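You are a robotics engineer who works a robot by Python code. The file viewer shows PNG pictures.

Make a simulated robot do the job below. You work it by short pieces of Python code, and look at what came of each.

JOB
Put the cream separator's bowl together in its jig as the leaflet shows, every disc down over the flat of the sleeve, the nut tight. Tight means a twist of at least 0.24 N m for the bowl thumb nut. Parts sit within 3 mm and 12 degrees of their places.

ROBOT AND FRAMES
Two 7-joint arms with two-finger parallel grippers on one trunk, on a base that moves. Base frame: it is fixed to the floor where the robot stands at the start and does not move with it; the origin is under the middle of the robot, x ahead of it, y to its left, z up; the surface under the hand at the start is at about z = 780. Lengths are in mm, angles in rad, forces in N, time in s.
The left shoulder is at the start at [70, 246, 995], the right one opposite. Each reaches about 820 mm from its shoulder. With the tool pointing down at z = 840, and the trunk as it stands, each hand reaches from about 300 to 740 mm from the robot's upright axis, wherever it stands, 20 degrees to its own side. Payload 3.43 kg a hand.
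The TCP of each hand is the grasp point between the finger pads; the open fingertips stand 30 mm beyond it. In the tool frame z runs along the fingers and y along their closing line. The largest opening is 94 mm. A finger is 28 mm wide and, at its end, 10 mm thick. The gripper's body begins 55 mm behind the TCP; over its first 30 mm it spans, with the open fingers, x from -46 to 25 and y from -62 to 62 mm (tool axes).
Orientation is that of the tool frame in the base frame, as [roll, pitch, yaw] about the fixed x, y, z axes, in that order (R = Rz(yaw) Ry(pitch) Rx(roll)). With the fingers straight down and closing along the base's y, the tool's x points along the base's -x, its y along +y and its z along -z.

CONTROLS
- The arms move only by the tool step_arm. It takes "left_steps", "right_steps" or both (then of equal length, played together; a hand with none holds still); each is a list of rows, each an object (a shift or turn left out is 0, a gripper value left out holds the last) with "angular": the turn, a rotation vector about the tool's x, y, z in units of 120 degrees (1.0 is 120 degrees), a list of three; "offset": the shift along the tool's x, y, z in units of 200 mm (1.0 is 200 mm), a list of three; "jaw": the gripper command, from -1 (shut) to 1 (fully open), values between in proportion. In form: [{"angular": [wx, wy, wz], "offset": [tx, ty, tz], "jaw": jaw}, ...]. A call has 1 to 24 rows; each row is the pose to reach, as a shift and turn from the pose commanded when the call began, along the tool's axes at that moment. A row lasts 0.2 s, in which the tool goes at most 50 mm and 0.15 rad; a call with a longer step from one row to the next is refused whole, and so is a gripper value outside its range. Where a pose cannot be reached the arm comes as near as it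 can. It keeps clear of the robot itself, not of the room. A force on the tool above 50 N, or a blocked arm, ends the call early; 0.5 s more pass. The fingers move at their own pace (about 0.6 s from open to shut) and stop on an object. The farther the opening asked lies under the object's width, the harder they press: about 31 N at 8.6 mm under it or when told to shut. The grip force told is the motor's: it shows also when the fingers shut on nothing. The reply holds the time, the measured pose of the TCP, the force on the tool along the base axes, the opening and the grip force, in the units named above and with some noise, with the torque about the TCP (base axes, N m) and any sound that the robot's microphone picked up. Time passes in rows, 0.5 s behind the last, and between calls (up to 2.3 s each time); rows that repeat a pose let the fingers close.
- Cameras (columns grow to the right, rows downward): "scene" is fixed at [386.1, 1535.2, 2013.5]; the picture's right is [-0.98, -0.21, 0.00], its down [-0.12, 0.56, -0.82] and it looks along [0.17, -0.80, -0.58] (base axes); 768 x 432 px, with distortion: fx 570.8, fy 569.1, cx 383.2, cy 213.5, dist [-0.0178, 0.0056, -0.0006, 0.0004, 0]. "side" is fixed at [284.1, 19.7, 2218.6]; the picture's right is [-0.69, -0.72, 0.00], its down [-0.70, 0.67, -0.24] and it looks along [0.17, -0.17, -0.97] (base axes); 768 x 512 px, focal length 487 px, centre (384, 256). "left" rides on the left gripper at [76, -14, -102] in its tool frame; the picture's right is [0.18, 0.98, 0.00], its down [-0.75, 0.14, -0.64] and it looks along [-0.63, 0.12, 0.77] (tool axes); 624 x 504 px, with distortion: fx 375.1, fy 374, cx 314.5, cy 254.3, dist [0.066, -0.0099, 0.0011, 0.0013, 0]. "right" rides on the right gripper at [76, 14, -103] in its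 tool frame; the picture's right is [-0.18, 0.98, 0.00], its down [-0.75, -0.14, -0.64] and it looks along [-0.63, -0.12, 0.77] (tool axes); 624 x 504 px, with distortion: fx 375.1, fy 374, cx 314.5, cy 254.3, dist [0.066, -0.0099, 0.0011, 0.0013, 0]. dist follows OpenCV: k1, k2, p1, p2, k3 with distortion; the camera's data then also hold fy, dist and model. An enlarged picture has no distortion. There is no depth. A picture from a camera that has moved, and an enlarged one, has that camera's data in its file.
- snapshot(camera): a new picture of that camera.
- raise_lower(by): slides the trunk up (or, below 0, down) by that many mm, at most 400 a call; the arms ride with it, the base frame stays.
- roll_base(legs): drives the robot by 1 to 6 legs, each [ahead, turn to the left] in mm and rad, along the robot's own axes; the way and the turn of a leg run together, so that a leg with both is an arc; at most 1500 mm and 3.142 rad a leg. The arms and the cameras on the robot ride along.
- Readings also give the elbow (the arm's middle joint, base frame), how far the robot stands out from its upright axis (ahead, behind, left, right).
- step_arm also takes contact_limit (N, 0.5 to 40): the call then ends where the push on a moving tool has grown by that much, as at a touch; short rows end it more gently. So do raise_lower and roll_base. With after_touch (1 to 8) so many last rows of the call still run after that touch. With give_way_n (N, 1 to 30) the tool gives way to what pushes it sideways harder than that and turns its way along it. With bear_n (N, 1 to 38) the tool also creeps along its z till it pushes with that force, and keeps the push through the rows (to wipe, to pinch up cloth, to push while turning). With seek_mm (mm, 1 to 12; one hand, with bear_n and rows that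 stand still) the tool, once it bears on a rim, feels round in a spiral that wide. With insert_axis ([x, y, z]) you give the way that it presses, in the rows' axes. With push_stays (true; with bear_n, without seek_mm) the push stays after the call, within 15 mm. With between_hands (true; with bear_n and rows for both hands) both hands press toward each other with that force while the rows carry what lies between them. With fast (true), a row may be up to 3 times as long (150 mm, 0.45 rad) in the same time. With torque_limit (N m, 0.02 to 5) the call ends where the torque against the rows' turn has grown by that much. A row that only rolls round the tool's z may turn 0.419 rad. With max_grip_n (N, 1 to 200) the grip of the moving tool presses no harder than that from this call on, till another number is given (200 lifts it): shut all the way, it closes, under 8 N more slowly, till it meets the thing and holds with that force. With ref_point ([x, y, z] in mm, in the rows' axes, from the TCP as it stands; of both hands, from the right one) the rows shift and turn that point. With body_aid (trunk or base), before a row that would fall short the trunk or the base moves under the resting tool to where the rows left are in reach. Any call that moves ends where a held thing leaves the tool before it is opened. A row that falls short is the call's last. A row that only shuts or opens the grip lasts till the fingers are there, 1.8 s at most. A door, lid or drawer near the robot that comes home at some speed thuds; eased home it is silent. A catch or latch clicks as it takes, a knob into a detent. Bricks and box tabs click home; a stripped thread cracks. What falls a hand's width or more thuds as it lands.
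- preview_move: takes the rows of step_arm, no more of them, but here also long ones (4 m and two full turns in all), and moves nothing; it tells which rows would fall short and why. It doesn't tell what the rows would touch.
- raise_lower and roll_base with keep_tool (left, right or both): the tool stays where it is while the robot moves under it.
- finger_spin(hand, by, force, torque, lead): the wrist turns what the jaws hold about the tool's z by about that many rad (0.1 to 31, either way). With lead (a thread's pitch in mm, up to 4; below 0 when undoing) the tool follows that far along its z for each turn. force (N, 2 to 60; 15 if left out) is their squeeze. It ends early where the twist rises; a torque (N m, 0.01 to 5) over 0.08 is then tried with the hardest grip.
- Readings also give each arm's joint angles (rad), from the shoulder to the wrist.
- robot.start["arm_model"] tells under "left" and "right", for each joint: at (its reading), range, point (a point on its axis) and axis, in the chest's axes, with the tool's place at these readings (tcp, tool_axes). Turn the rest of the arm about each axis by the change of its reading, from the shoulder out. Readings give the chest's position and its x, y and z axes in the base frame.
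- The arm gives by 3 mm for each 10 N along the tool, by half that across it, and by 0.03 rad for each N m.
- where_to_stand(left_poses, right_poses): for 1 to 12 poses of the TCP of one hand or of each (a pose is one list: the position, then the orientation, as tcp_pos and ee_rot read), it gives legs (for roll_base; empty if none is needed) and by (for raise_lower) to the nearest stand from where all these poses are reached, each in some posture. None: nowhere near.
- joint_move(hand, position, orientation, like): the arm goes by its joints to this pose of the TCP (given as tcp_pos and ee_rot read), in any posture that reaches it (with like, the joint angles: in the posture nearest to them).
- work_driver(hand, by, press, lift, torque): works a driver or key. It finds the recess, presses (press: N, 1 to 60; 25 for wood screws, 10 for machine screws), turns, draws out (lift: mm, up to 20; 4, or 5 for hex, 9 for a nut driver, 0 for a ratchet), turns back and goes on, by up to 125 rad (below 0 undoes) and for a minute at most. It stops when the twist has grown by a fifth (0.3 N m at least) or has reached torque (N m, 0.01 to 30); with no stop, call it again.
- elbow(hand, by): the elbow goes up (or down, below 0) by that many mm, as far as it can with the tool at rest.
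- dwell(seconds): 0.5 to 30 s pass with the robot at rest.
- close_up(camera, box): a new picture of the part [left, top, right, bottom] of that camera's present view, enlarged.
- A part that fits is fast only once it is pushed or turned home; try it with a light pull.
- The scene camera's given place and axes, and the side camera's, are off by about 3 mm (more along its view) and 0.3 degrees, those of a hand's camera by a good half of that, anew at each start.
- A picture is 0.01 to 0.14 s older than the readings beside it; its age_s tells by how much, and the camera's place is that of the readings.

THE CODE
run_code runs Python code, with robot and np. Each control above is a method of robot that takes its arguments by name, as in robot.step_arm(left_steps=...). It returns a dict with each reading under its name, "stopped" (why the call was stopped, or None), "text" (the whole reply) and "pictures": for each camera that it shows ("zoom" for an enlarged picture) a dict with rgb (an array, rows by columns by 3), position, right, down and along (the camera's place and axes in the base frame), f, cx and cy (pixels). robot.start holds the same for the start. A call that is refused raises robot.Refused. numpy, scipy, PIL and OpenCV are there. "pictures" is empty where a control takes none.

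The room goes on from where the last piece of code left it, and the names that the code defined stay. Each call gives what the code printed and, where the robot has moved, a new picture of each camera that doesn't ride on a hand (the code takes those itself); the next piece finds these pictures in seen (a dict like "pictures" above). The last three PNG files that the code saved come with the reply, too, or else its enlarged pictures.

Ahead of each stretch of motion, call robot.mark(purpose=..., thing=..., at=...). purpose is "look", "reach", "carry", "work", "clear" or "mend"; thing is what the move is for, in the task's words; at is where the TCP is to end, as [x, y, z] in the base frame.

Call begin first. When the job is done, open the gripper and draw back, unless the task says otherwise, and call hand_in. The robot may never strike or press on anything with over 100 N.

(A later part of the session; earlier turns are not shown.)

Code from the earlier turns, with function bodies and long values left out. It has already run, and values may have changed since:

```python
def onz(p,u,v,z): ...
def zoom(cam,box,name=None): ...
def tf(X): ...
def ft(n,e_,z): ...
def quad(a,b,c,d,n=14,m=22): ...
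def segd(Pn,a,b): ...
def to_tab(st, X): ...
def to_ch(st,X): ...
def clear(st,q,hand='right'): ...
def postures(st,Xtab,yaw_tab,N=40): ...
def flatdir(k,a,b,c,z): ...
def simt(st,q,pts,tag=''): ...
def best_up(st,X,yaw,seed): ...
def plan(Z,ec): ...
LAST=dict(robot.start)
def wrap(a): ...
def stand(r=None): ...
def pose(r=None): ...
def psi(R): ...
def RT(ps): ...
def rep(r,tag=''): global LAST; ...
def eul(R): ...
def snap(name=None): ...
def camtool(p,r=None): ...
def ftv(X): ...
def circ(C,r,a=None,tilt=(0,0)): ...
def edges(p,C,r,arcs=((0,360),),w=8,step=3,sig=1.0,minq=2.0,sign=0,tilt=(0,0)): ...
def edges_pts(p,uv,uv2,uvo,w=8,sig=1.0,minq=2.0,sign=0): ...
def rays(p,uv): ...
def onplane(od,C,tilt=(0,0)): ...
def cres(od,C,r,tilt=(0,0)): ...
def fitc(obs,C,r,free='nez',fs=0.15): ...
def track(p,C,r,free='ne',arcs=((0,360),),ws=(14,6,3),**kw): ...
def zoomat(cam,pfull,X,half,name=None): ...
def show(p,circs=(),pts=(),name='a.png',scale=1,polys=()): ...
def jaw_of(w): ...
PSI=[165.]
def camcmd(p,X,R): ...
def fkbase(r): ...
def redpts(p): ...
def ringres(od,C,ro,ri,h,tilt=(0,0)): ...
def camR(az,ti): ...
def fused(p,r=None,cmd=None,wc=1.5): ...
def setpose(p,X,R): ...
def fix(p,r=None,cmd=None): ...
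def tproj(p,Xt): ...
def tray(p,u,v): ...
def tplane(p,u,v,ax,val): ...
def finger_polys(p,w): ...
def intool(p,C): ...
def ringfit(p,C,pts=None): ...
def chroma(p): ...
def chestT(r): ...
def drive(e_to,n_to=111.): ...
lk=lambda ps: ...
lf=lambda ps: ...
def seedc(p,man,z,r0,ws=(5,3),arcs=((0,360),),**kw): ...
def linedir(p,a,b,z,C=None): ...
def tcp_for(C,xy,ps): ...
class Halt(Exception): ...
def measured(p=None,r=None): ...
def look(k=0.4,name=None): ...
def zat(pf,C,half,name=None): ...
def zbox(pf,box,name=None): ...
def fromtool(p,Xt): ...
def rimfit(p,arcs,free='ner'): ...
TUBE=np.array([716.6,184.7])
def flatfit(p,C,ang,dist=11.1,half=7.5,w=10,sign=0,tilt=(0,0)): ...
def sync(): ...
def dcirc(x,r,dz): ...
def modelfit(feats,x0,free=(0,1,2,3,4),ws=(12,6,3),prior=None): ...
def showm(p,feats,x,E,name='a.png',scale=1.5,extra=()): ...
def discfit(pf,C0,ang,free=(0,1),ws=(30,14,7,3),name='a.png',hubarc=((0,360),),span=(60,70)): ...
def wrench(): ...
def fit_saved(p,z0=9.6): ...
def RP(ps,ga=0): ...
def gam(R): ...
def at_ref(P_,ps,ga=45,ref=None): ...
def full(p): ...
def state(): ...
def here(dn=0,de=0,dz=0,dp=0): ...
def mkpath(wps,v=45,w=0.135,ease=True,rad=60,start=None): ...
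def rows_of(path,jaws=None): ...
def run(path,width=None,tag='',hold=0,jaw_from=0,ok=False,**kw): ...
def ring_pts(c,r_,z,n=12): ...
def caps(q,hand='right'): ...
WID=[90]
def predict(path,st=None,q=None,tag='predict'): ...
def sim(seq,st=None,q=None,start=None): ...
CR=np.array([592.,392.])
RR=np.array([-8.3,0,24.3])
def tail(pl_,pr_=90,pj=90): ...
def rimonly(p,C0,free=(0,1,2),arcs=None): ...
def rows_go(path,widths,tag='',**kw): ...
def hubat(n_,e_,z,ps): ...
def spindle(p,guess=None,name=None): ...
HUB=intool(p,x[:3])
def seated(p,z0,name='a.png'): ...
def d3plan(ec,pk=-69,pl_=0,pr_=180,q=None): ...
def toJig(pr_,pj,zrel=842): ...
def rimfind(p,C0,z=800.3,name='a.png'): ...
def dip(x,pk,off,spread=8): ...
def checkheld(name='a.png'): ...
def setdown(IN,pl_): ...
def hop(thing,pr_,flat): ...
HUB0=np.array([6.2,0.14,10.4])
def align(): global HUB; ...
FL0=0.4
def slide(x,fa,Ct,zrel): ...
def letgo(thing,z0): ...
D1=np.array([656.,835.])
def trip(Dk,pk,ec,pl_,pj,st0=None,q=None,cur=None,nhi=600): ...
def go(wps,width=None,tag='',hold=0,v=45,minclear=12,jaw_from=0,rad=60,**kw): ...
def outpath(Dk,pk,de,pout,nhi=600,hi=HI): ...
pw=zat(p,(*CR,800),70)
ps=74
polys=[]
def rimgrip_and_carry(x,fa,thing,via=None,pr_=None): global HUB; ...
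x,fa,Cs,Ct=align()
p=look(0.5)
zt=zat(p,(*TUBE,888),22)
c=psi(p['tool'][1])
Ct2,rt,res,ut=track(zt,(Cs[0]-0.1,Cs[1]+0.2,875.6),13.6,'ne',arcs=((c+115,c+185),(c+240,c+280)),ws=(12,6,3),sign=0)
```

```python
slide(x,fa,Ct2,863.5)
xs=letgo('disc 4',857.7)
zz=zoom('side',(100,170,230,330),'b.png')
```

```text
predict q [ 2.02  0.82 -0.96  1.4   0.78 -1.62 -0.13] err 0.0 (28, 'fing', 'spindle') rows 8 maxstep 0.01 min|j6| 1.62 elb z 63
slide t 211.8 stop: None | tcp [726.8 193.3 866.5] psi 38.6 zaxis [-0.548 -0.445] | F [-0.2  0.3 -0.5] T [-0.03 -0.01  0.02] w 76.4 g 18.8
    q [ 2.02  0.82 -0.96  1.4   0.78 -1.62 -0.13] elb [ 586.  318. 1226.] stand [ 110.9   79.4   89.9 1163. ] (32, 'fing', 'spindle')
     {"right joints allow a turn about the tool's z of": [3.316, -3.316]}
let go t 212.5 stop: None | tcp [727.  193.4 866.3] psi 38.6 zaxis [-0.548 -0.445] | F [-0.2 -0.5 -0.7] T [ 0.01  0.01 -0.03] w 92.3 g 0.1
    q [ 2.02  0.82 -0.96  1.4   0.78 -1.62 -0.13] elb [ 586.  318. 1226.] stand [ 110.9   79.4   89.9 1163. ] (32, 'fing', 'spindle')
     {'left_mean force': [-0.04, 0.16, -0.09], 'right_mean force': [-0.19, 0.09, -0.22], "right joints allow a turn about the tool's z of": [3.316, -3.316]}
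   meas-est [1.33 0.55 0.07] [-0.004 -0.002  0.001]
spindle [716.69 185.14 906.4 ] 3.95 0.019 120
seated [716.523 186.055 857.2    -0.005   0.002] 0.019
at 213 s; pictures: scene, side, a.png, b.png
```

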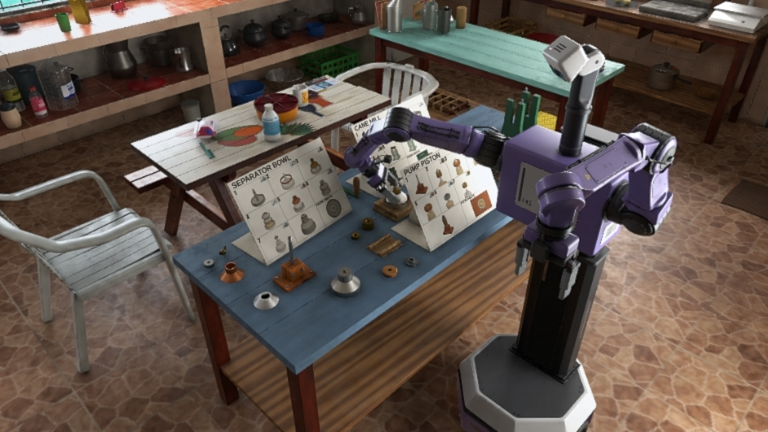

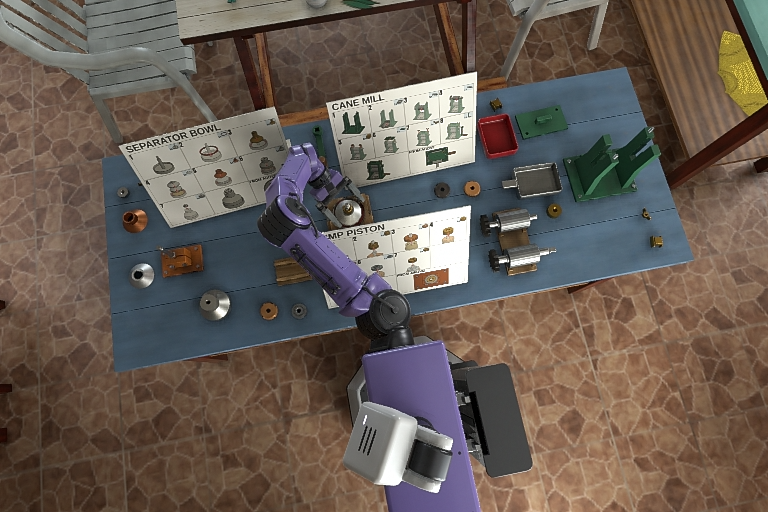

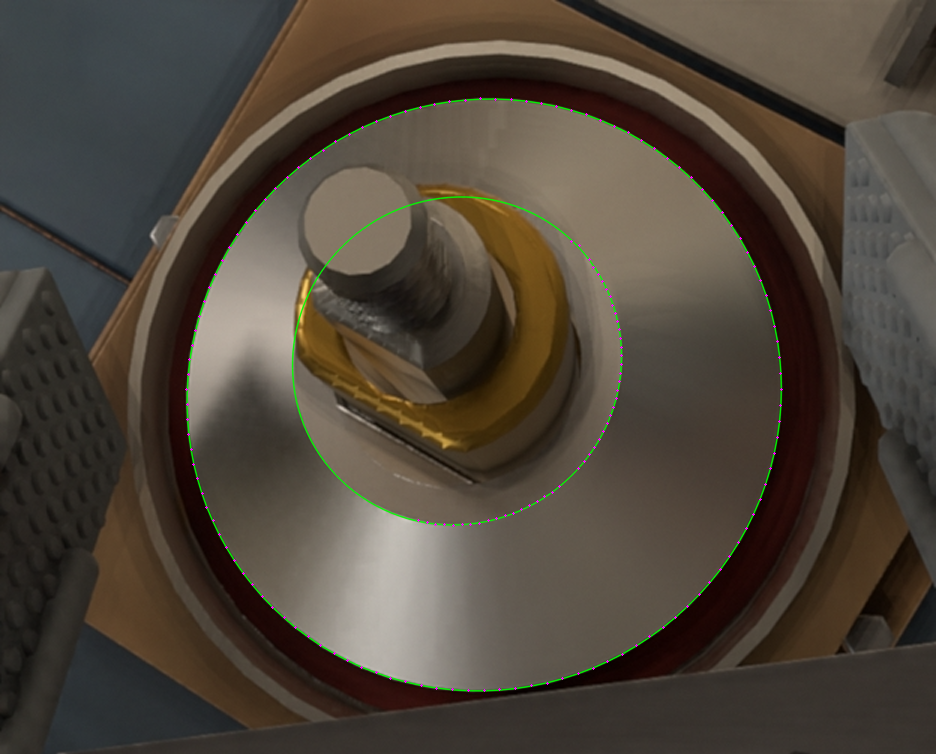

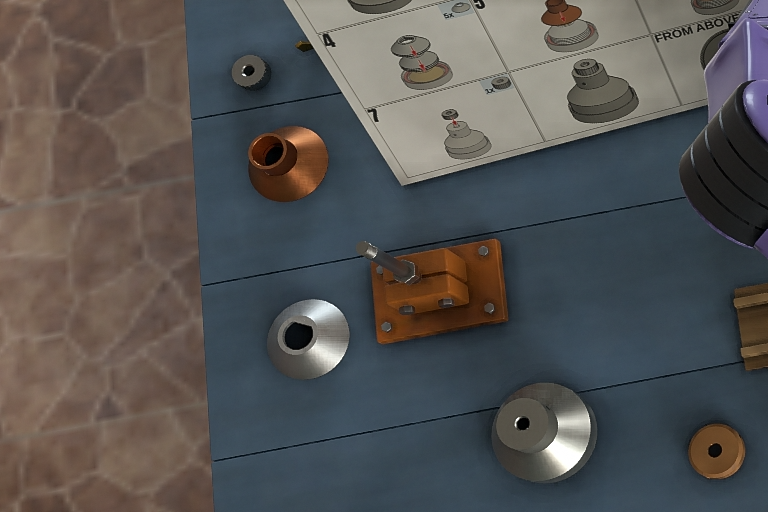

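```python
zz=zoom('side',(122,255,162,295),'b.png')
ps0=PSI[0];st0=stand()
for pk_,ec,pl_ in [(64,520,90),(64,560,90),(-1,560,0)]:
    de=st0[1]-ec;print('---',pk_,ec);WID[0]=92
    s_,q_,c_=sim([('out',[at_ref((*TUBE,960),ps0),at_ref((690,330,1000),(ps0+pk_)/2),at_ref((D1[0]-10,D1[1]+de,1000),pk_)])]);WID[0]=20
    sim([('drive',ec),('hover',[at_ref((*D1,920),pk_),at_ref((*D1,828),pk_)]),('in',[at_ref((*D1,799),pk_)]),
      ('up',[at_ref((*D1,900),pk_),at_ref((CR[0],CR[1]-(80-ec),930),pl_)]),('drive',80),
      ('place',[at_ref((*CR,815),pl_)]),('regrasp',[at_ref((*CR,796),pl_,ref=RR)]),('jig',toJig(pl_,pk_+26,850))],s_,q_,c_)
```

```text
--- 64 520
   out q [ 2.21  0.24 -0.88  1.4   0.9  -2.07  0.13] err 0.0 (35, 'fing', 'spindle') rows 10 maxstep 0.1 min|j6| 1.65 elb z 149
   hover q [ 1.8   0.4  -0.68  1.19  0.9  -1.79  0.04] err 0.0 (93, 'fing', 'rodjig') rows 6 maxstep 0.1 min|j6| 1.79 elb z 36
   in q [ 1.71  0.42 -0.64  1.12  0.91 -1.77  0.04] err 0.0 (94, 'fing', 'rodjig') rows 1 maxstep 0.09 min|j6| 1.77 elb z 12
   up q [ 2.13 -0.04 -0.74  1.69  0.65 -1.57 -0.31] err 0.0 (93, 'fing', 'rodjig') rows 7 maxstep 0.13 min|j6| 1.57 elb z 137
   place q [ 1.86  0.05 -0.64  1.54  0.67 -1.4  -0.31] err 0.0 (79, 'wrist', 'hood') rows 5 maxstep 0.08 min|j6| 1.4 elb z 59
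   regrasp q [ 1.8   0.07 -0.62  1.49  0.67 -1.38 -0.3 ] err 0.0 (62, 'wrist', 'hood') rows 1 maxstep 0.06 min|j6| 1.38 elb z 43
   jig q [ 1.98  0.4  -0.93  1.82  0.36 -0.92 -0.83] err 0.0 (0, 'fing', 'spindle') rows 11 maxstep 0.12 min|j6| 0.92 elb z 86
--- 64 560
   out q [ 2.25  0.2  -0.94  1.55  0.82 -1.94 -0.01] err 0.0 (35, 'fing', 'spindle') rows 9 maxstep 0.11 min|j6| 1.66 elb z 162
   hover q [ 1.86  0.39 -0.72  1.35  0.82 -1.65 -0.09] err 0.0 (93, 'fing', 'rodjig') rows 6 maxstep 0.09 min|j6| 1.65 elb z 52
   in q [ 1.77  0.42 -0.67  1.29  0.83 -1.62 -0.08] err 0.0 (94, 'fing', 'rodjig') rows 1 maxstep 0.08 min|j6| 1.62 elb z 29
   up q [ 2.14 -0.03 -0.73  1.69  0.63 -1.57 -0.3 ] err 0.0 (93, 'fing', 'rodjig') rows 7 maxstep 0.11 min|j6| 1.57 elb z 139
   place q [ 1.87  0.07 -0.63  1.54  0.64 -1.39 -0.29] err 0.0 (79, 'wrist', 'hood') rows 5 maxstep 0.08 min|j6| 1.39 elb z 61
   regrasp q [ 1.81  0.08 -0.61  1.49  0.65 -1.37 -0.29] err 0.0 (62, 'wrist', 'hood') rows 1 maxstep 0.06 min|j6| 1.37 elb z 45
   jig q [ 1.99  0.41 -0.93  1.82  0.33 -0.92 -0.81] err 0.0 (0, 'fing', 'spindle') rows 11 maxstep 0.12 min|j6| 0.92 elb z 89
--- -1 560
   out q [ 2.45  0.47 -1.12  1.59  1.34 -2.1   0.79] err 0.0 (35, 'fing', 'spindle') rows 10 maxstep 0.22 min|j6| 1.66 elb z 181
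   hover q [ 2.01  0.74 -0.8   1.38  1.33 -1.8   0.55] err 0.0 (59, 'body', 'rodjig') rows 6 maxstep 0.1 min|j6| 1.8 elb z 66
   in q [ 1.91  0.78 -0.72  1.32  1.33 -1.76  0.54] err 0.0 (43, 'body', 'rodjig') rows 1 maxstep 0.1 min|j6| 1.76 elb z 43
   up q [ 2.31  0.42 -0.93  1.7   1.34 -1.85  0.65] err 0.0 (54, 'body', 'rodjig') rows 6 maxstep 0.12 min|j6| 1.79 elb z 158
    drive! (21, 'body', 'rod')
    drive! (21, 'body', 'rod')
    drive! (21, 'body', 'rod')
   place q [ 2.    0.58 -0.73  1.55  1.37 -1.67  0.5 ] err 0.0 (63, 'body', 'pump') rows 5 maxstep 0.09 min|j6| 1.67 elb z 76
   regrasp q [ 1.93  0.6  -0.68  1.5   1.38 -1.64  0.49] err 0.0 (64, 'fore', 'pump') rows 1 maxstep 0.07 min|j6| 1.64 elb z 59
   jig q [ 2.    0.87 -1.02  1.35  1.   -1.78  0.01] err 0.0 (0, 'fing', 'spindle') rows 11 maxstep 0.13 min|j6| 1.67 elb z 55
at 213 s; pictures: b.png
```

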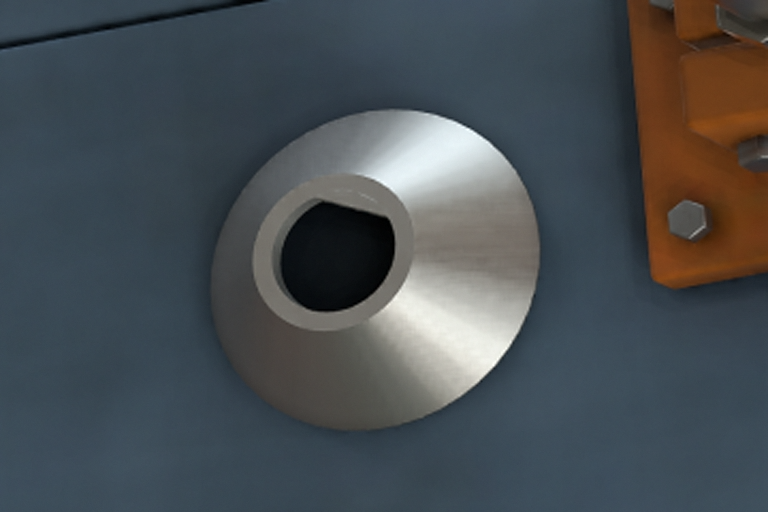

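```python
Cc=tf(onz(zz,333,252,800.2));print(Cc,linedir(zz,(322,199),(389,218),800.2,Cc))
pk=64.;ec=520;de=stand()[1]-ec;ps0=PSI[0]
robot.mark(purpose='reach',thing='disc 5',at=ft(*at_ref((*D1,799),pk)[:3]).round().tolist())
WID[0]=92
go([at_ref((*TUBE,965),ps0),at_ref((690,320,1005),(ps0+pk)/2),at_ref((D1[0]-10,D1[1]+de,1005),pk)],width=0,jaw_from=5,tag='out')
drive(ec)
WID[0]=5
go([at_ref((*D1,920),pk),at_ref((*D1,828),pk)],tag='hover',rad=80)
p=look(0.4,'b.png');x=rimfind(p,D1)
```

```text
[653.884 833.058 800.2  ] (np.float64(-26.6), np.float64(11.01))
   predict q [ 2.21  0.23 -0.89  1.4   0.91 -2.08  0.13] err 0.0 (35, 'fing', 'spindle') rows 10 maxstep 0.1 min|j6| 1.65 elb z 151
out t 215.0 stop: None | tcp [ 651.5  406.2 1031. ] psi 63.9 zaxis [-0.309 -0.637] | F [-0.6 -0.6  0.6] T [-0.02 -0.01  0.02] w 0.0 g 22.9
    q [ 2.22  0.24 -0.88  1.4   0.9  -2.09  0.14] elb [ 449.  381. 1317.] stand [ 110.5   79.5   89.9 1163.2] (106, 'fing', 'pump')
     {"right joints allow a turn about the tool's z of": [2.967, -4.538]}
drive t 218.0 stop: None | tcp [ 652.7  845.5 1030.3] psi 63.6 zaxis [-0.314 -0.634] | F [ 0.3  0.2 -0.3] T [0.   0.   0.03] w 0.0 g 23.4
    q [ 2.22  0.24 -0.88  1.4   0.9  -2.09  0.14] elb [ 447.  821. 1314.] stand [ 111.4  523.    89.8 1162.2] (117, 'fing', 'rod')
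   predict q [ 1.8   0.39 -0.68  1.2   0.89 -1.78  0.03] err 0.0 (96, 'fing', 'rodjig') rows 6 maxstep 0.1 min|j6| 1.78 elb z 38
hover t 219.7 stop: None | tcp [662.5 844.1 855.5] psi 63.6 zaxis [-0.315 -0.634] | F [ 0.6 -0.1 -1.4] T [ 0.01 -0.    0.  ] w 0.0 g 23.4
    q [ 1.8   0.41 -0.67  1.19  0.88 -1.78  0.04] elb [ 491.  849. 1200.] stand [ 110.8  521.3   89.8 1164.7] (94, 'fing', 'rodjig')
     {"right joints allow a turn about the tool's z of": [2.967, -3.84]}
   meas-est [ 1.71 -1.78  1.29] [-0.001  0.001 -0.006]
rim [653.36 834.6  800.76] 0.022 45 in tool [-28.83   3.09  46.44]
at 220 s; pictures: scene, side, b.png, a.png
```

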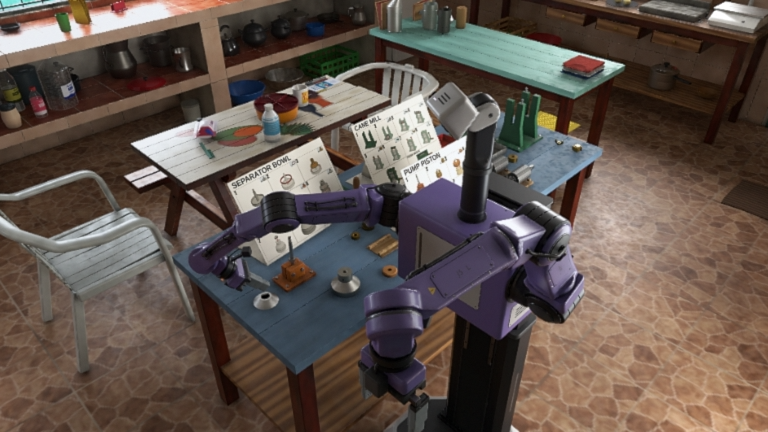

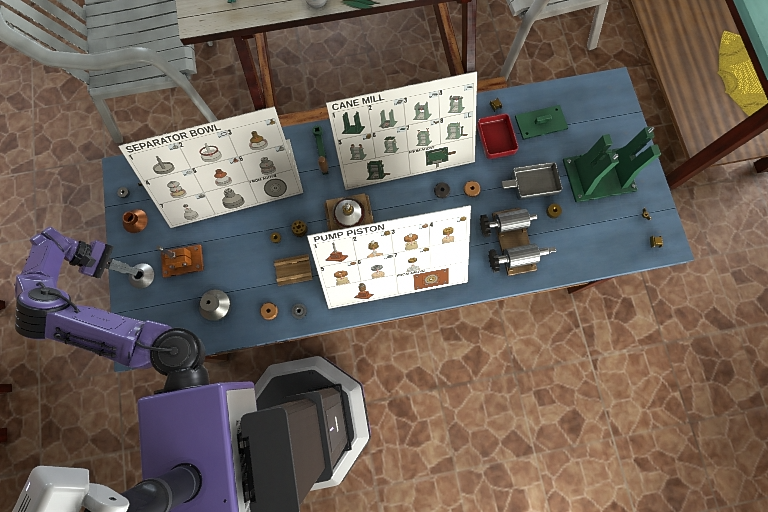

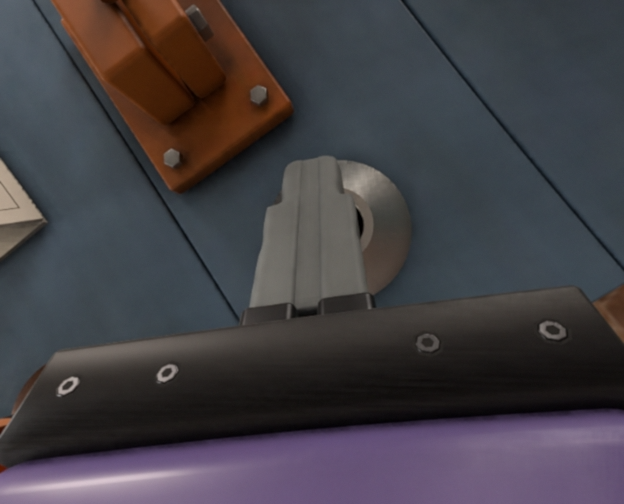

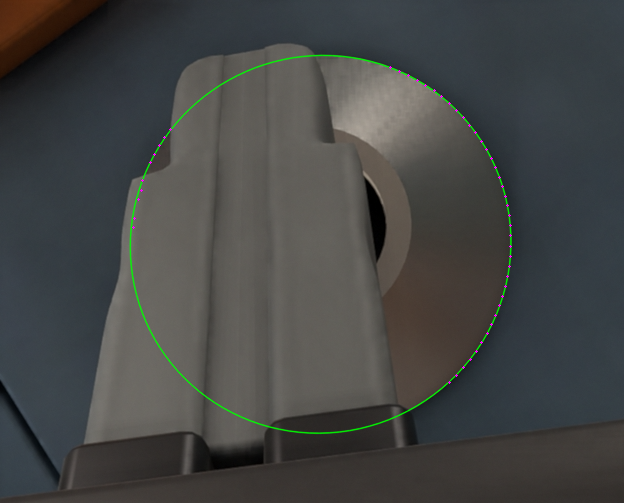

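```python
pk=63.5
dip(x,pk,1.6,spread=8)
print(LAST['right_width'])
assert 3<LAST['right_width']<7.2
robot.mark(purpose='carry',thing='disc 5',at=ft(*at_ref((*CR,813.5),90)[:3]).round().tolist())
run([here(dz=d) for d in (3,9,18,26)],tag='lift')
IN=checkheld();print(IN)
```

```text
predict q [ 1.72  0.42 -0.62  1.13  0.89 -1.75  0.05] err 0.1 (95, 'fing', 'rodjig') rows 5 maxstep 0.02 min|j6| 1.75 elb z 14
dip t 221.4 stop: None | tcp [657.7 845.9 825.8] psi 63.6 zaxis [-0.314 -0.634] | F [-0.9 -0.3  0.1] T [ 0.    0.01 -0.02] w 0.0 g 23.5
    q [ 1.73  0.42 -0.62  1.14  0.88 -1.75  0.06] elb [ 493.  848. 1179.] stand [ 110.9  521.2   89.8 1164.7] (97, 'fing', 'rodjig')
     {"right joints allow a turn about the tool's z of": [2.967, -3.84]}
spread t 222.4 stop: None | tcp [657.6 846.1 825.7] psi 63.6 zaxis [-0.314 -0.634] | F [ 0.3 -0.1  0.2] T [-0.   -0.01 -0.01] w 5.2 g 0.0
    q [ 1.72  0.42 -0.62  1.13  0.88 -1.75  0.06] elb [ 493.  847. 1178.] stand [ 110.7  521.1   89.8 1164.7] (97, 'fing', 'rodjig')
     {'left_mean force': [0.0, -0.01, -0.17], 'right_mean force': [-0.2, -0.06, 0.37], "right joints allow a turn about the tool's z of": [2.967, -3.84]}
5.2
lift t 223.7 stop: None | tcp [656.1 845.2 852. ] psi 63.6 zaxis [-0.314 -0.634] | F [0.4 0.4 1.2] T [-0.   -0.01  0.03] w 5.2 g 0.1
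    q [ 1.8   0.39 -0.67  1.2   0.88 -1.77  0.04] elb [ 485.  847. 1202.] stand [ 111.   521.2   89.8 1163.6] (96, 'fing', 'rodjig')
     {"right joints allow a turn about the tool's z of": [2.967, -3.84]}
   meas-est [-0.62 -0.44  1.07] [-0.001 -0.001  0.003]
rim [652.86 834.15 826.59] 0.02 54 in tool [-8.67 -1.43 25.28]
[-8.674 -1.427 25.281]
at 224 s; pictures: scene, side, a.png
```

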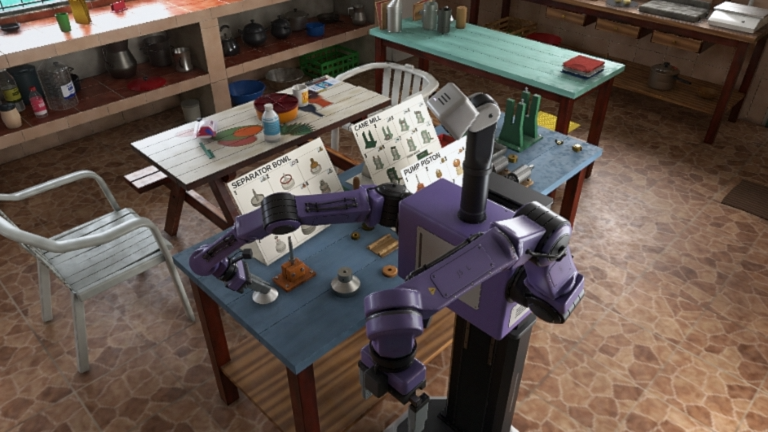

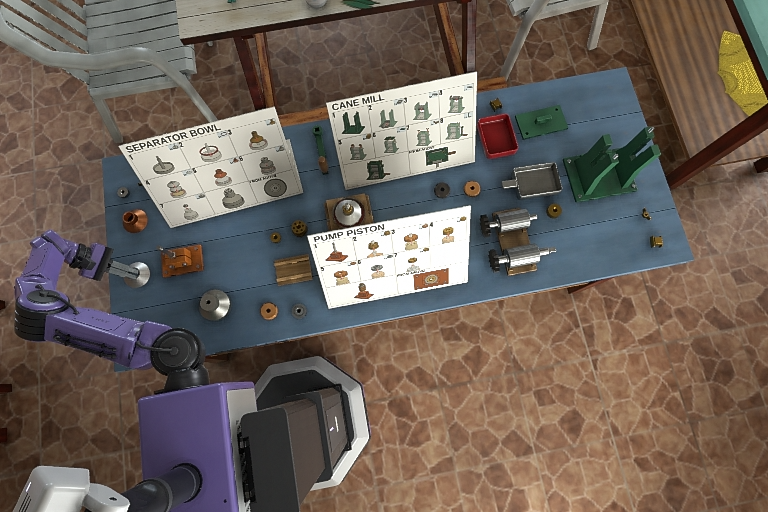

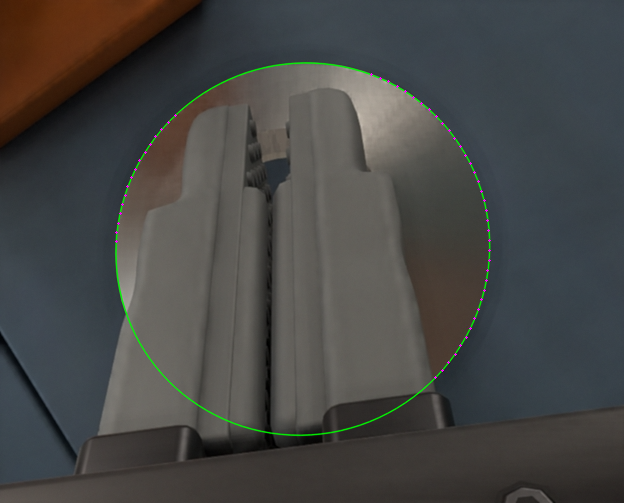

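```python
WID[0]=77
e0=stand()[1];pl_=90
seq=[at_ref((*x[:2],900),pk),at_ref((CR[0],CR[1]-(80-e0),955),pl_)]
sim([('up',seq),('drive',80),('place',[at_ref((*CR,821),pl_,ref=IN)])])
go(seq,tag='up')
drive(80)
go([at_ref((*CR,821),pl_,ref=IN)],tag='over cradle')
IN=checkheld();print(IN)
```

```text
up q [ 2.2  -0.05 -0.75  1.7   0.63 -1.62 -0.29] err 0.0 (83, 'fing', 'rodjig') rows 7 maxstep 0.12 min|j6| 1.62 elb z 153
   place q [ 1.88  0.06 -0.63  1.54  0.65 -1.4  -0.29] err 0.0 (82, 'fing2', 'pump') rows 5 maxstep 0.09 min|j6| 1.4 elb z 65
   predict q [ 2.2  -0.05 -0.75  1.7   0.63 -1.62 -0.29] err 0.0 (83, 'fing', 'rodjig') rows 7 maxstep 0.12 min|j6| 1.62 elb z 153
up t 225.6 stop: None | tcp [592.3 844.8 981.3] psi 89.9 zaxis [-0.003 -0.707] | F [ 0.8  0.8 -0.7] T [-0.01 -0.01  0.01] w 5.2 g 0.0
    q [ 2.2  -0.06 -0.75  1.7   0.64 -1.63 -0.29] elb [ 363.  838. 1315.] stand [ 111.7  521.8   89.8 1162.6] (122, 'fing', 'rod')
     {"right joints allow a turn about the tool's z of": [3.491, -4.538]}
drive t 228.1 stop: None | tcp [591.1 404.2 982.1] psi 90.0 zaxis [-0.    -0.706] | F [ 0.4 -0.3  0.2] T [ 0.02 -0.02 -0.02] w 5.2 g 0.1
    q [ 2.2  -0.06 -0.75  1.7   0.64 -1.63 -0.29] elb [ 363.  400. 1315.] stand [ 110.4   79.5   89.9 1162.7] (83, 'fing2', 'pump')
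   predict q [ 1.88  0.06 -0.63  1.54  0.65 -1.4  -0.3 ] err 0.0 (82, 'fing2', 'pump') rows 5 maxstep 0.09 min|j6| 1.4 elb z 64
over cradle t 230.2 stop: None | tcp [590.2 406.5 844.7] psi 90.0 zaxis [-0.003 -0.707] | F [-0.6  0.7  0.1] T [-0.01  0.01  0.01] w 5.2 g 0.1
    q [ 1.89  0.06 -0.63  1.54  0.64 -1.4  -0.29] elb [ 393.  435. 1226.] stand [ 109.7   81.9   89.9 1161.1] (81, 'wrist', 'hood')
     {"right joints allow a turn about the tool's z of": [3.491, -3.84]}
   meas-est [-0.08  2.33 -0.21] [ 0.001  0.002 -0.002]
rim [591.86 392.66 820.96] 0.022 53 in tool [-8.62 -1.35 25.29]
[-8.624 -1.351 25.289]
at 230 s; pictures: scene, side, a.png
```

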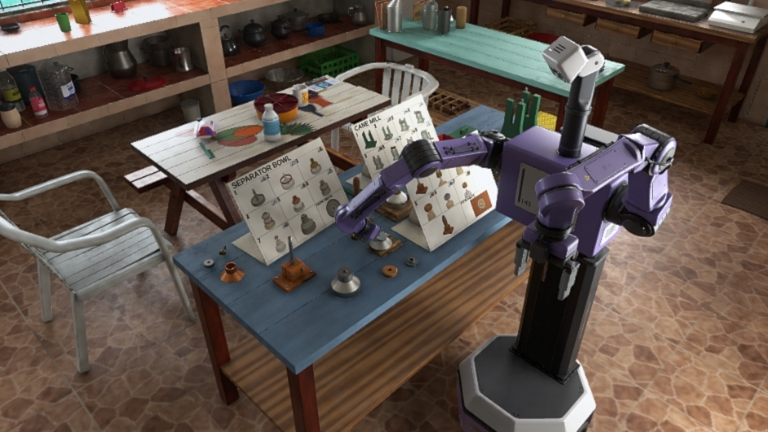

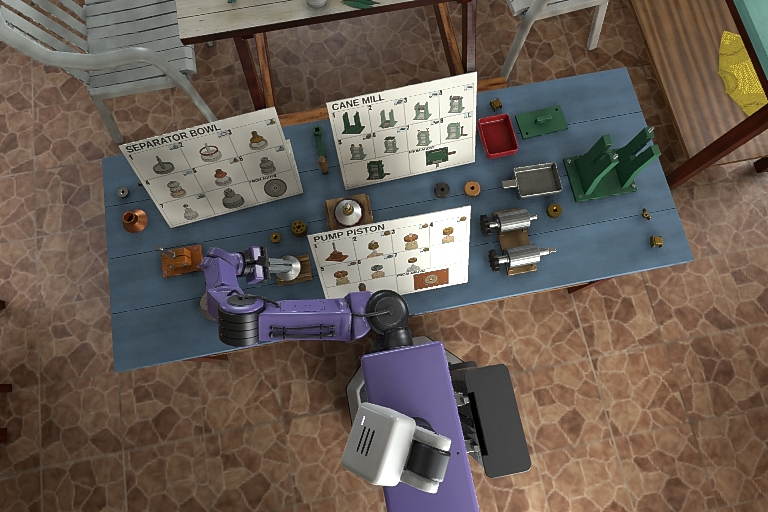

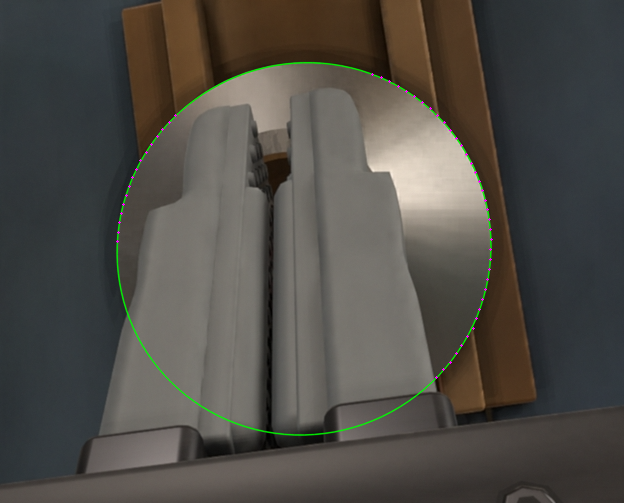

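```python
setdown(IN,90)
x,fa=hop('disc 5',90,0)
```

```text
predict q [ 1.87  0.07 -0.62  1.54  0.64 -1.39 -0.29] err 0.0 (76, 'wrist', 'hood') rows 5 maxstep 0.01 min|j6| 1.39 elb z 62
set t 231.7 stop: stopped in row 5 (right hand): the force on the tool changed by as much as was asked; the commanded pose now lies on the row's line, as far along as the tool got | tcp [589.2 406.3 839.2] psi 89.9 zaxis [-0.002 -0.71 ] | F [ 0.7 -0.  -0.3] T [-0.04 -0.04  0.  ] w 5.2 g 0.0
    q [ 1.87  0.07 -0.62  1.53  0.64 -1.4  -0.29] elb [ 393.  431. 1225.] stand [ 109.7   81.8   89.9 1161.1] (76, 'wrist', 'hood')
     {"right joints allow a turn about the tool's z of": [3.491, -3.84], 'stopped in row 5 (right hand)': "the force on the tool changed by as much as was asked; the commanded pose now lies on the row's line, as far along as the tool got"}
hub z 815.2964304418431
hop t 234.1 stop: None | tcp [591.7 405.  853.9] psi 90.0 zaxis [-0.001 -0.708] | F [-0.6  0.1  0.1] T [-0.01  0.02  0.01] w 90.3 g 0.0
    q [ 1.92  0.06 -0.64  1.57  0.63 -1.41 -0.29] elb [ 392.  431. 1236.] stand [ 109.8   81.9   89.9 1161.1] (90, 'wrist', 'hood')
     {'left_mean force': [-0.32, 0.04, 0.27], 'right_mean force': [-0.42, 0.33, 0.02], "right joints allow a turn about the tool's z of": [3.491, -3.84]}
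   meas-est [-0.52  1.54 -0.37] [ 0.     0.001 -0.001]
disc [591.935 393.621 815.363  -0.001  -0.006] res 0.026 flat [ 0.88 10.93  0.  ] in tool [-20.26  -0.17  34.82]
at 234 s; pictures: scene, side, a.png
```

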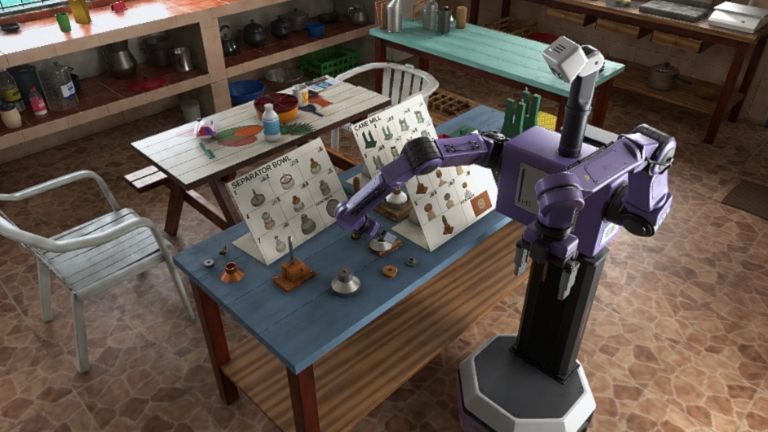

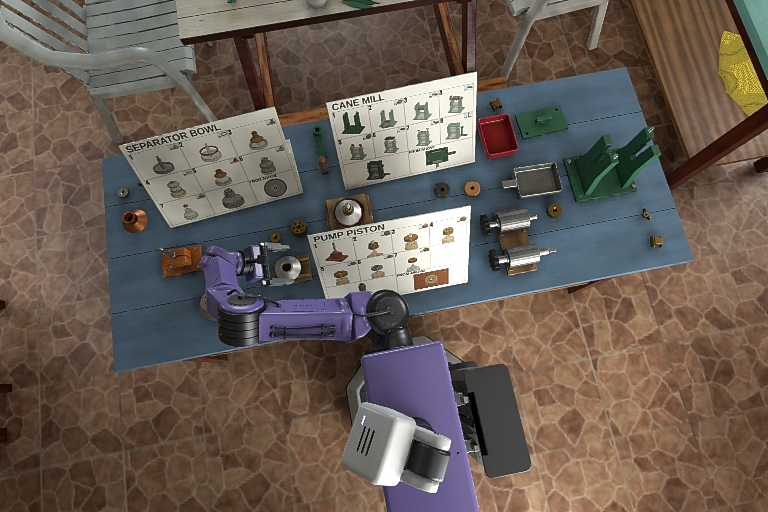

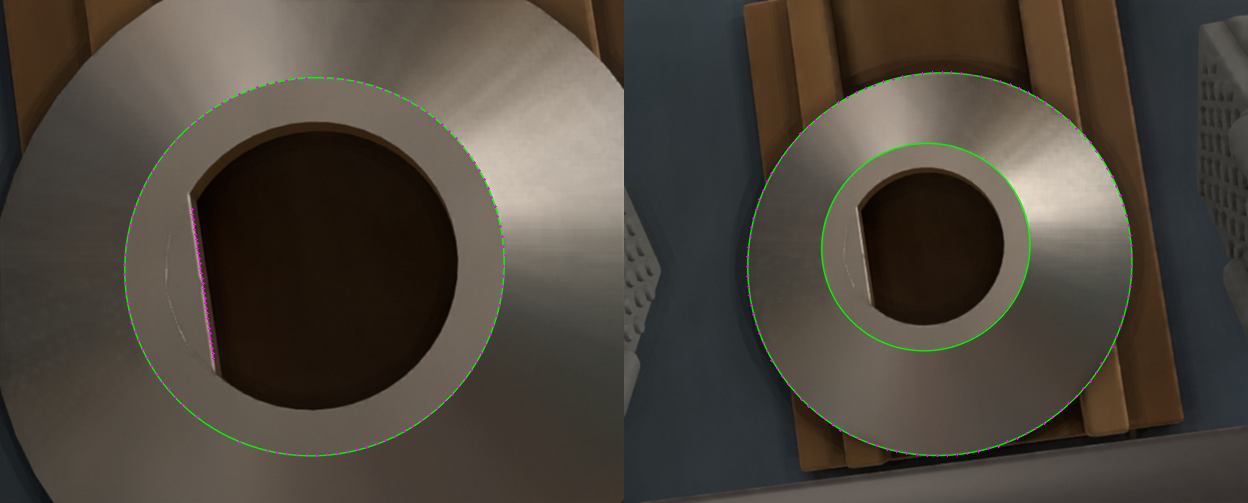

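```python
rimgrip_and_carry(x,fa,'disc 5')
x,fa,Cs,Ct=align()
```

```text
predict q [ 1.82  0.09 -0.6   1.49  0.64 -1.37 -0.28] err 0.0 (60, 'wrist', 'hood') rows 4 maxstep 0.04 min|j6| 1.37 elb z 46
down t 235.4 stop: None | tcp [591.6 405.  818.3] psi 90.0 zaxis [-0.001 -0.708] | F [ 0.4 -0.2  0.5] T [-0.08 -0.01  0.  ] w 90.3 g 0.0
    q [ 1.82  0.09 -0.6   1.49  0.63 -1.37 -0.28] elb [ 398.  435. 1209.] stand [ 109.7   81.9   89.9 1161.1] (61, 'wrist', 'hood')
     {"right joints allow a turn about the tool's z of": [3.491, -3.84]}
grip t 236.4 stop: None | tcp [591.8 405.4 818.2] psi 90.0 zaxis [-0.001 -0.708] | F [-0.6 -0.6  0.4] T [0.03 0.02 0.01] w 77.1 g 24.4
    q [ 1.82  0.1  -0.6   1.49  0.63 -1.37 -0.28] elb [ 398.  433. 1208.] stand [ 109.7   81.8   89.9 1161.2] (61, 'wrist', 'hood')
     {'left_mean force': [-0.05, 0.03, -0.25], 'right_mean force': [-0.16, 0.13, -0.24], "right joints allow a turn about the tool's z of": [3.491, -3.84]}
   predict q [ 2.06  0.39 -0.97  1.85  0.3  -0.95 -0.8 ] err 0.0 (28, 'fing', 'spindle') rows 13 maxstep 0.1 min|j6| 0.95 elb z 107
to jig t 239.5 stop: None | tcp [716.1 197.  894. ] psi 89.3 zaxis [-0.01  -0.709] | F [-0.5  1.   0. ] T [0.   0.04 0.02] w 77.1 g 24.9
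    q [ 2.06  0.39 -0.98  1.85  0.31 -0.95 -0.8 ] elb [ 488.  390. 1263.] stand [ 109.7   81.6   89.9 1159.7] (27, 'fing', 'spindle')
     {"right joints allow a turn about the tool's z of": [4.189, -3.142]}
   meas-est [-1.21 -0.29  0.15] [-0.003  0.001 -0.003]
disc [716.03  185.275 890.639  -0.     -0.009] res 0.019 flat [ 4.84 10.49  0.19] in tool [ 5.37  0.1  10.2 ]
spindle [717.95 185.16 906.4 ] 3.96 0.018 107
tube [717.542 185.683 875.6  ] 0.022 29
at 240 s; pictures: scene, side, a.png
```

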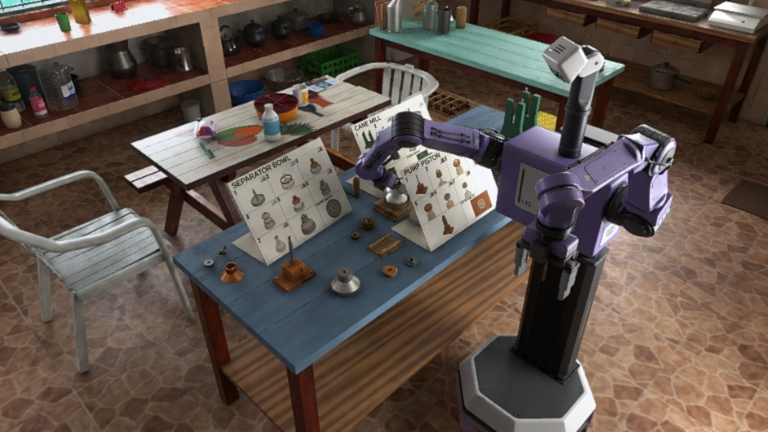

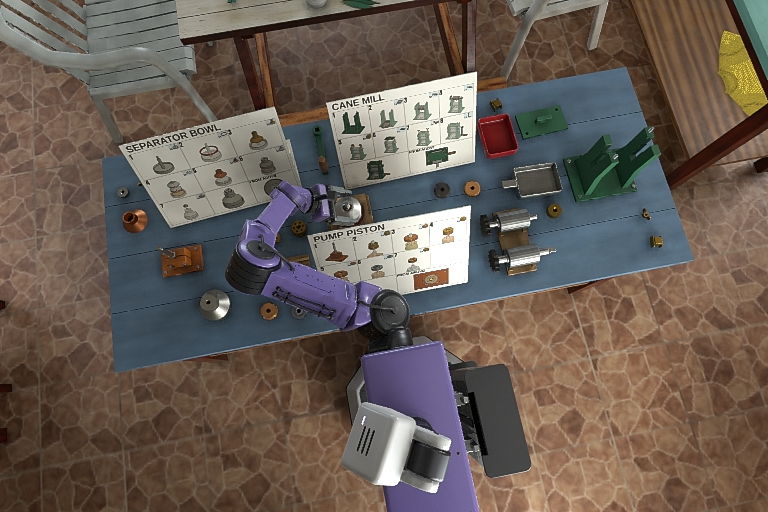

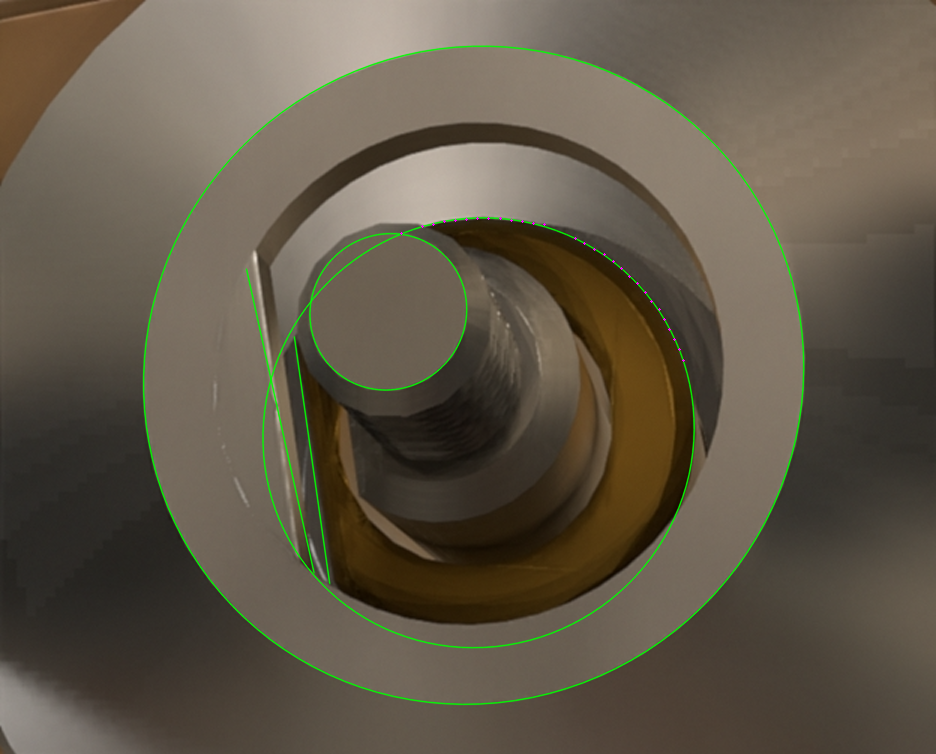

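```python
p=look(0.5);zt=zat(p,(*TUBE,888),22)
f_=lambda u,v:((u+.5)/1.5-.5,(v+.5)/1.5-.5)
print(linedir(zt,f_(254.5,254),f_(297,552),x[2],x[:3]))
print('tube flat',flatfit(zt,np.array([*Ct[:2],875.6]),0.4,dist=10.55,half=5,w=5)[:3])
Ct2,rt,res,ut=track(zt,Ct,13.6,'ne',arcs=((psi(p['tool'][1])+75,psi(p['tool'][1])+190),),ws=(6,3),sign=0);print(Ct2,res,len(ut))
show(zt,[(Ct2,13.6)],[ut],'a.png',scale=1.5,polys=[np.array([ft(*(x[:2]+11.1*lk(0.4)+s*lf(0.4)),x[2]) for s in(-9,9)])]);
```

```text
(np.float64(0.4), np.float64(11.05))
tube flat (np.float64(1.2941301354805914), np.float64(10.370908720794567), 0.009)
[717.528 185.696 875.6  ] 0.02 37
at 240 s; pictures: a.png
```

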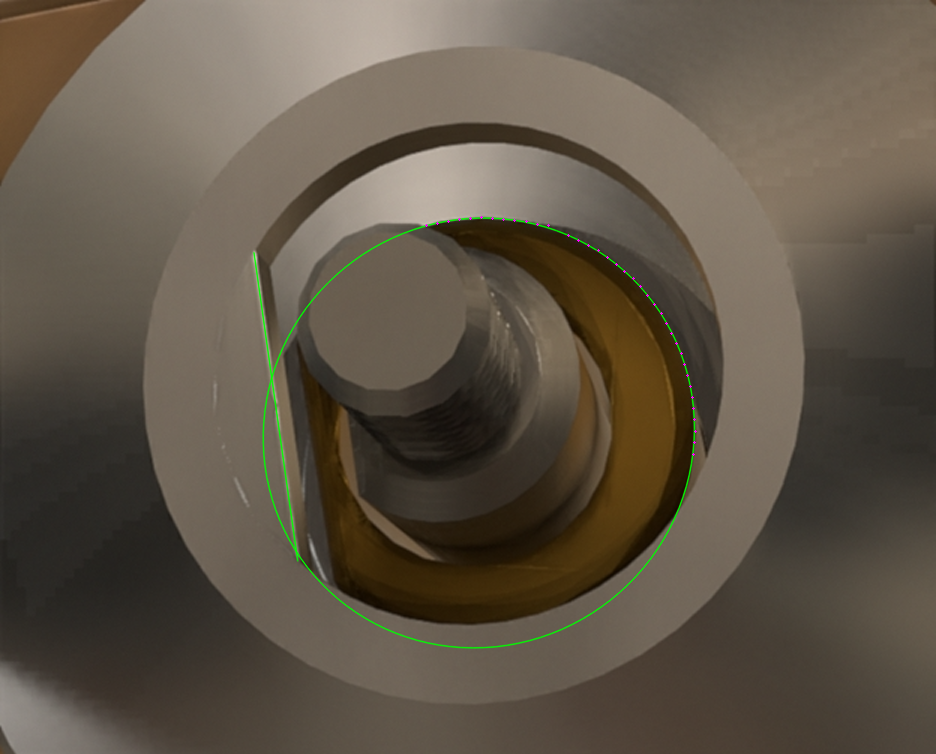

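```python
slide(x,0.0,Ct2,867)
xs=letgo('disc 5',861.3)
zz=zoom('side',(112,178,156,240),'b.png')
```

```text
predict q [ 2.    0.42 -0.93  1.81  0.31 -0.92 -0.79] err 0.0 (28, 'fing', 'spindle') rows 7 maxstep 0.01 min|j6| 0.92 elb z 91
slide t 241.3 stop: None | tcp [718.1 197.6 870.1] psi 89.9 zaxis [-0.   -0.71] | F [ 0.1 -0.7 -0.1] T [ 0.03  0.02 -0.02] w 77.1 g 24.9
    q [ 2.    0.42 -0.93  1.81  0.3  -0.92 -0.79] elb [ 495.  389. 1249.] stand [ 109.8   81.8   89.9 1159.7] (31, 'fing2', 'spindle')
     {"right joints allow a turn about the tool's z of": [4.189, -3.142]}
let go t 242.0 stop: None | tcp [718.2 197.7 869.8] psi 89.9 zaxis [-0.002 -0.71 ] | F [-0.1 -0.2 -0.4] T [-0.01  0.03  0.  ] w 92.2 g 0.1
    q [ 2.    0.42 -0.93  1.81  0.3  -0.92 -0.79] elb [ 495.  389. 1249.] stand [ 109.8   81.8   89.9 1159.7] (31, 'fing2', 'spindle')
     {'left_mean force': [0.13, 0.06, 0.07], 'right_mean force': [0.22, 0.03, 0.01], "right joints allow a turn about the tool's z of": [4.189, -3.142]}
   meas-est [ 0.08  0.43 -0.35] [-0.003  0.002 -0.   ]
spindle [717.65 184.99 906.4 ] 3.95 0.017 112
seated [717.54  185.778 861.286  -0.004  -0.001] 0.023
at 242 s; pictures: scene, side, a.png, b.png
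```

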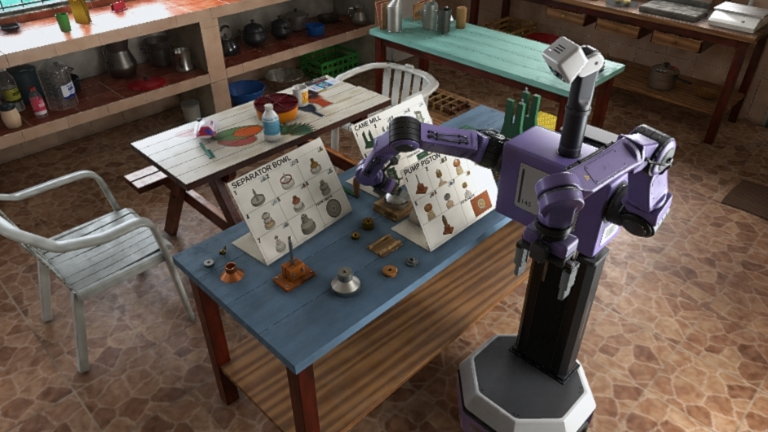

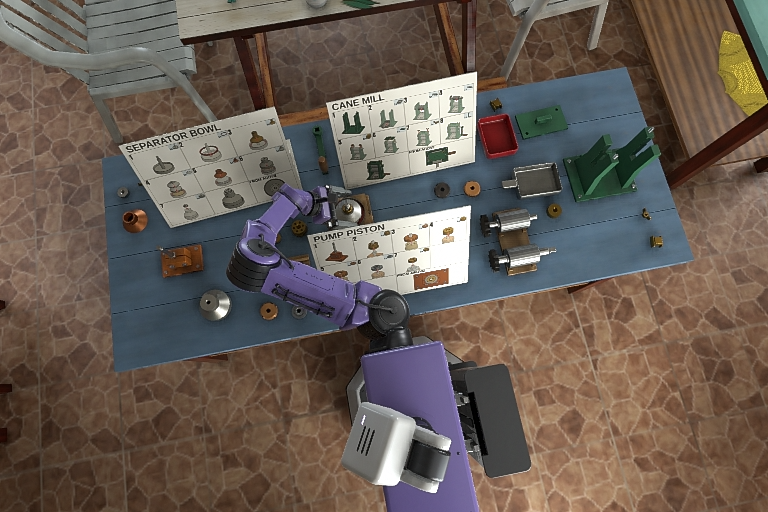

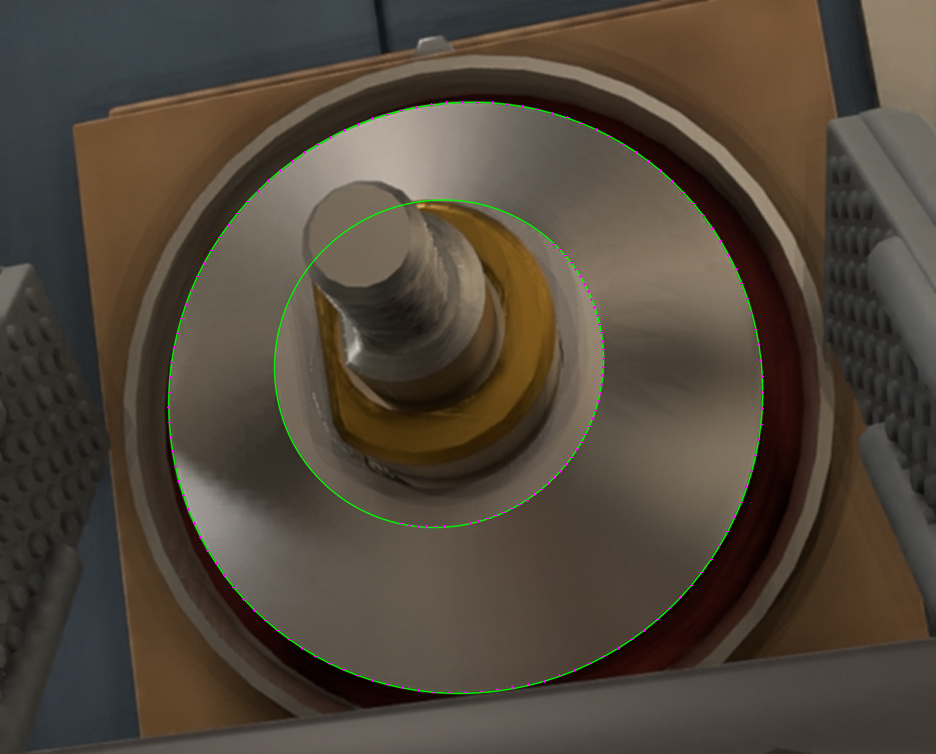

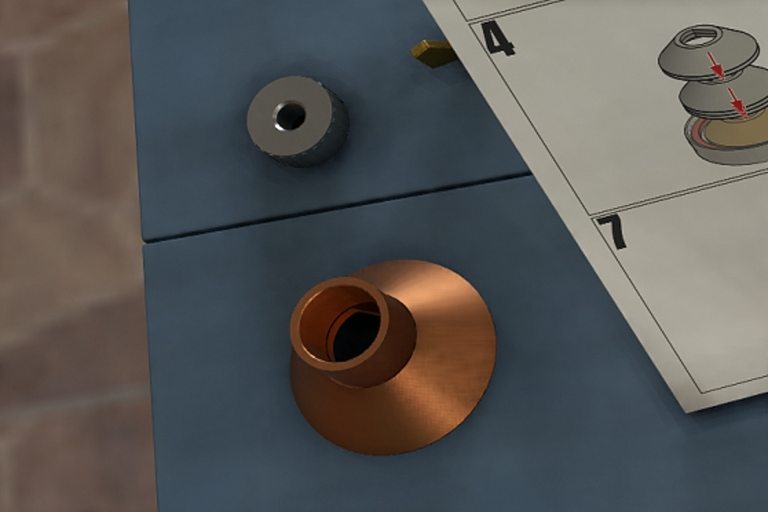

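```python
z1=zoom('side',(150,150,260,225),'a.png')
z2=zoom('side',(200,125,310,200),'b.png')
z3=zoom('scene',(250,170,360,250),'c.png')
```

```text
at 242 s; pictures: a.png, b.png, c.png
```

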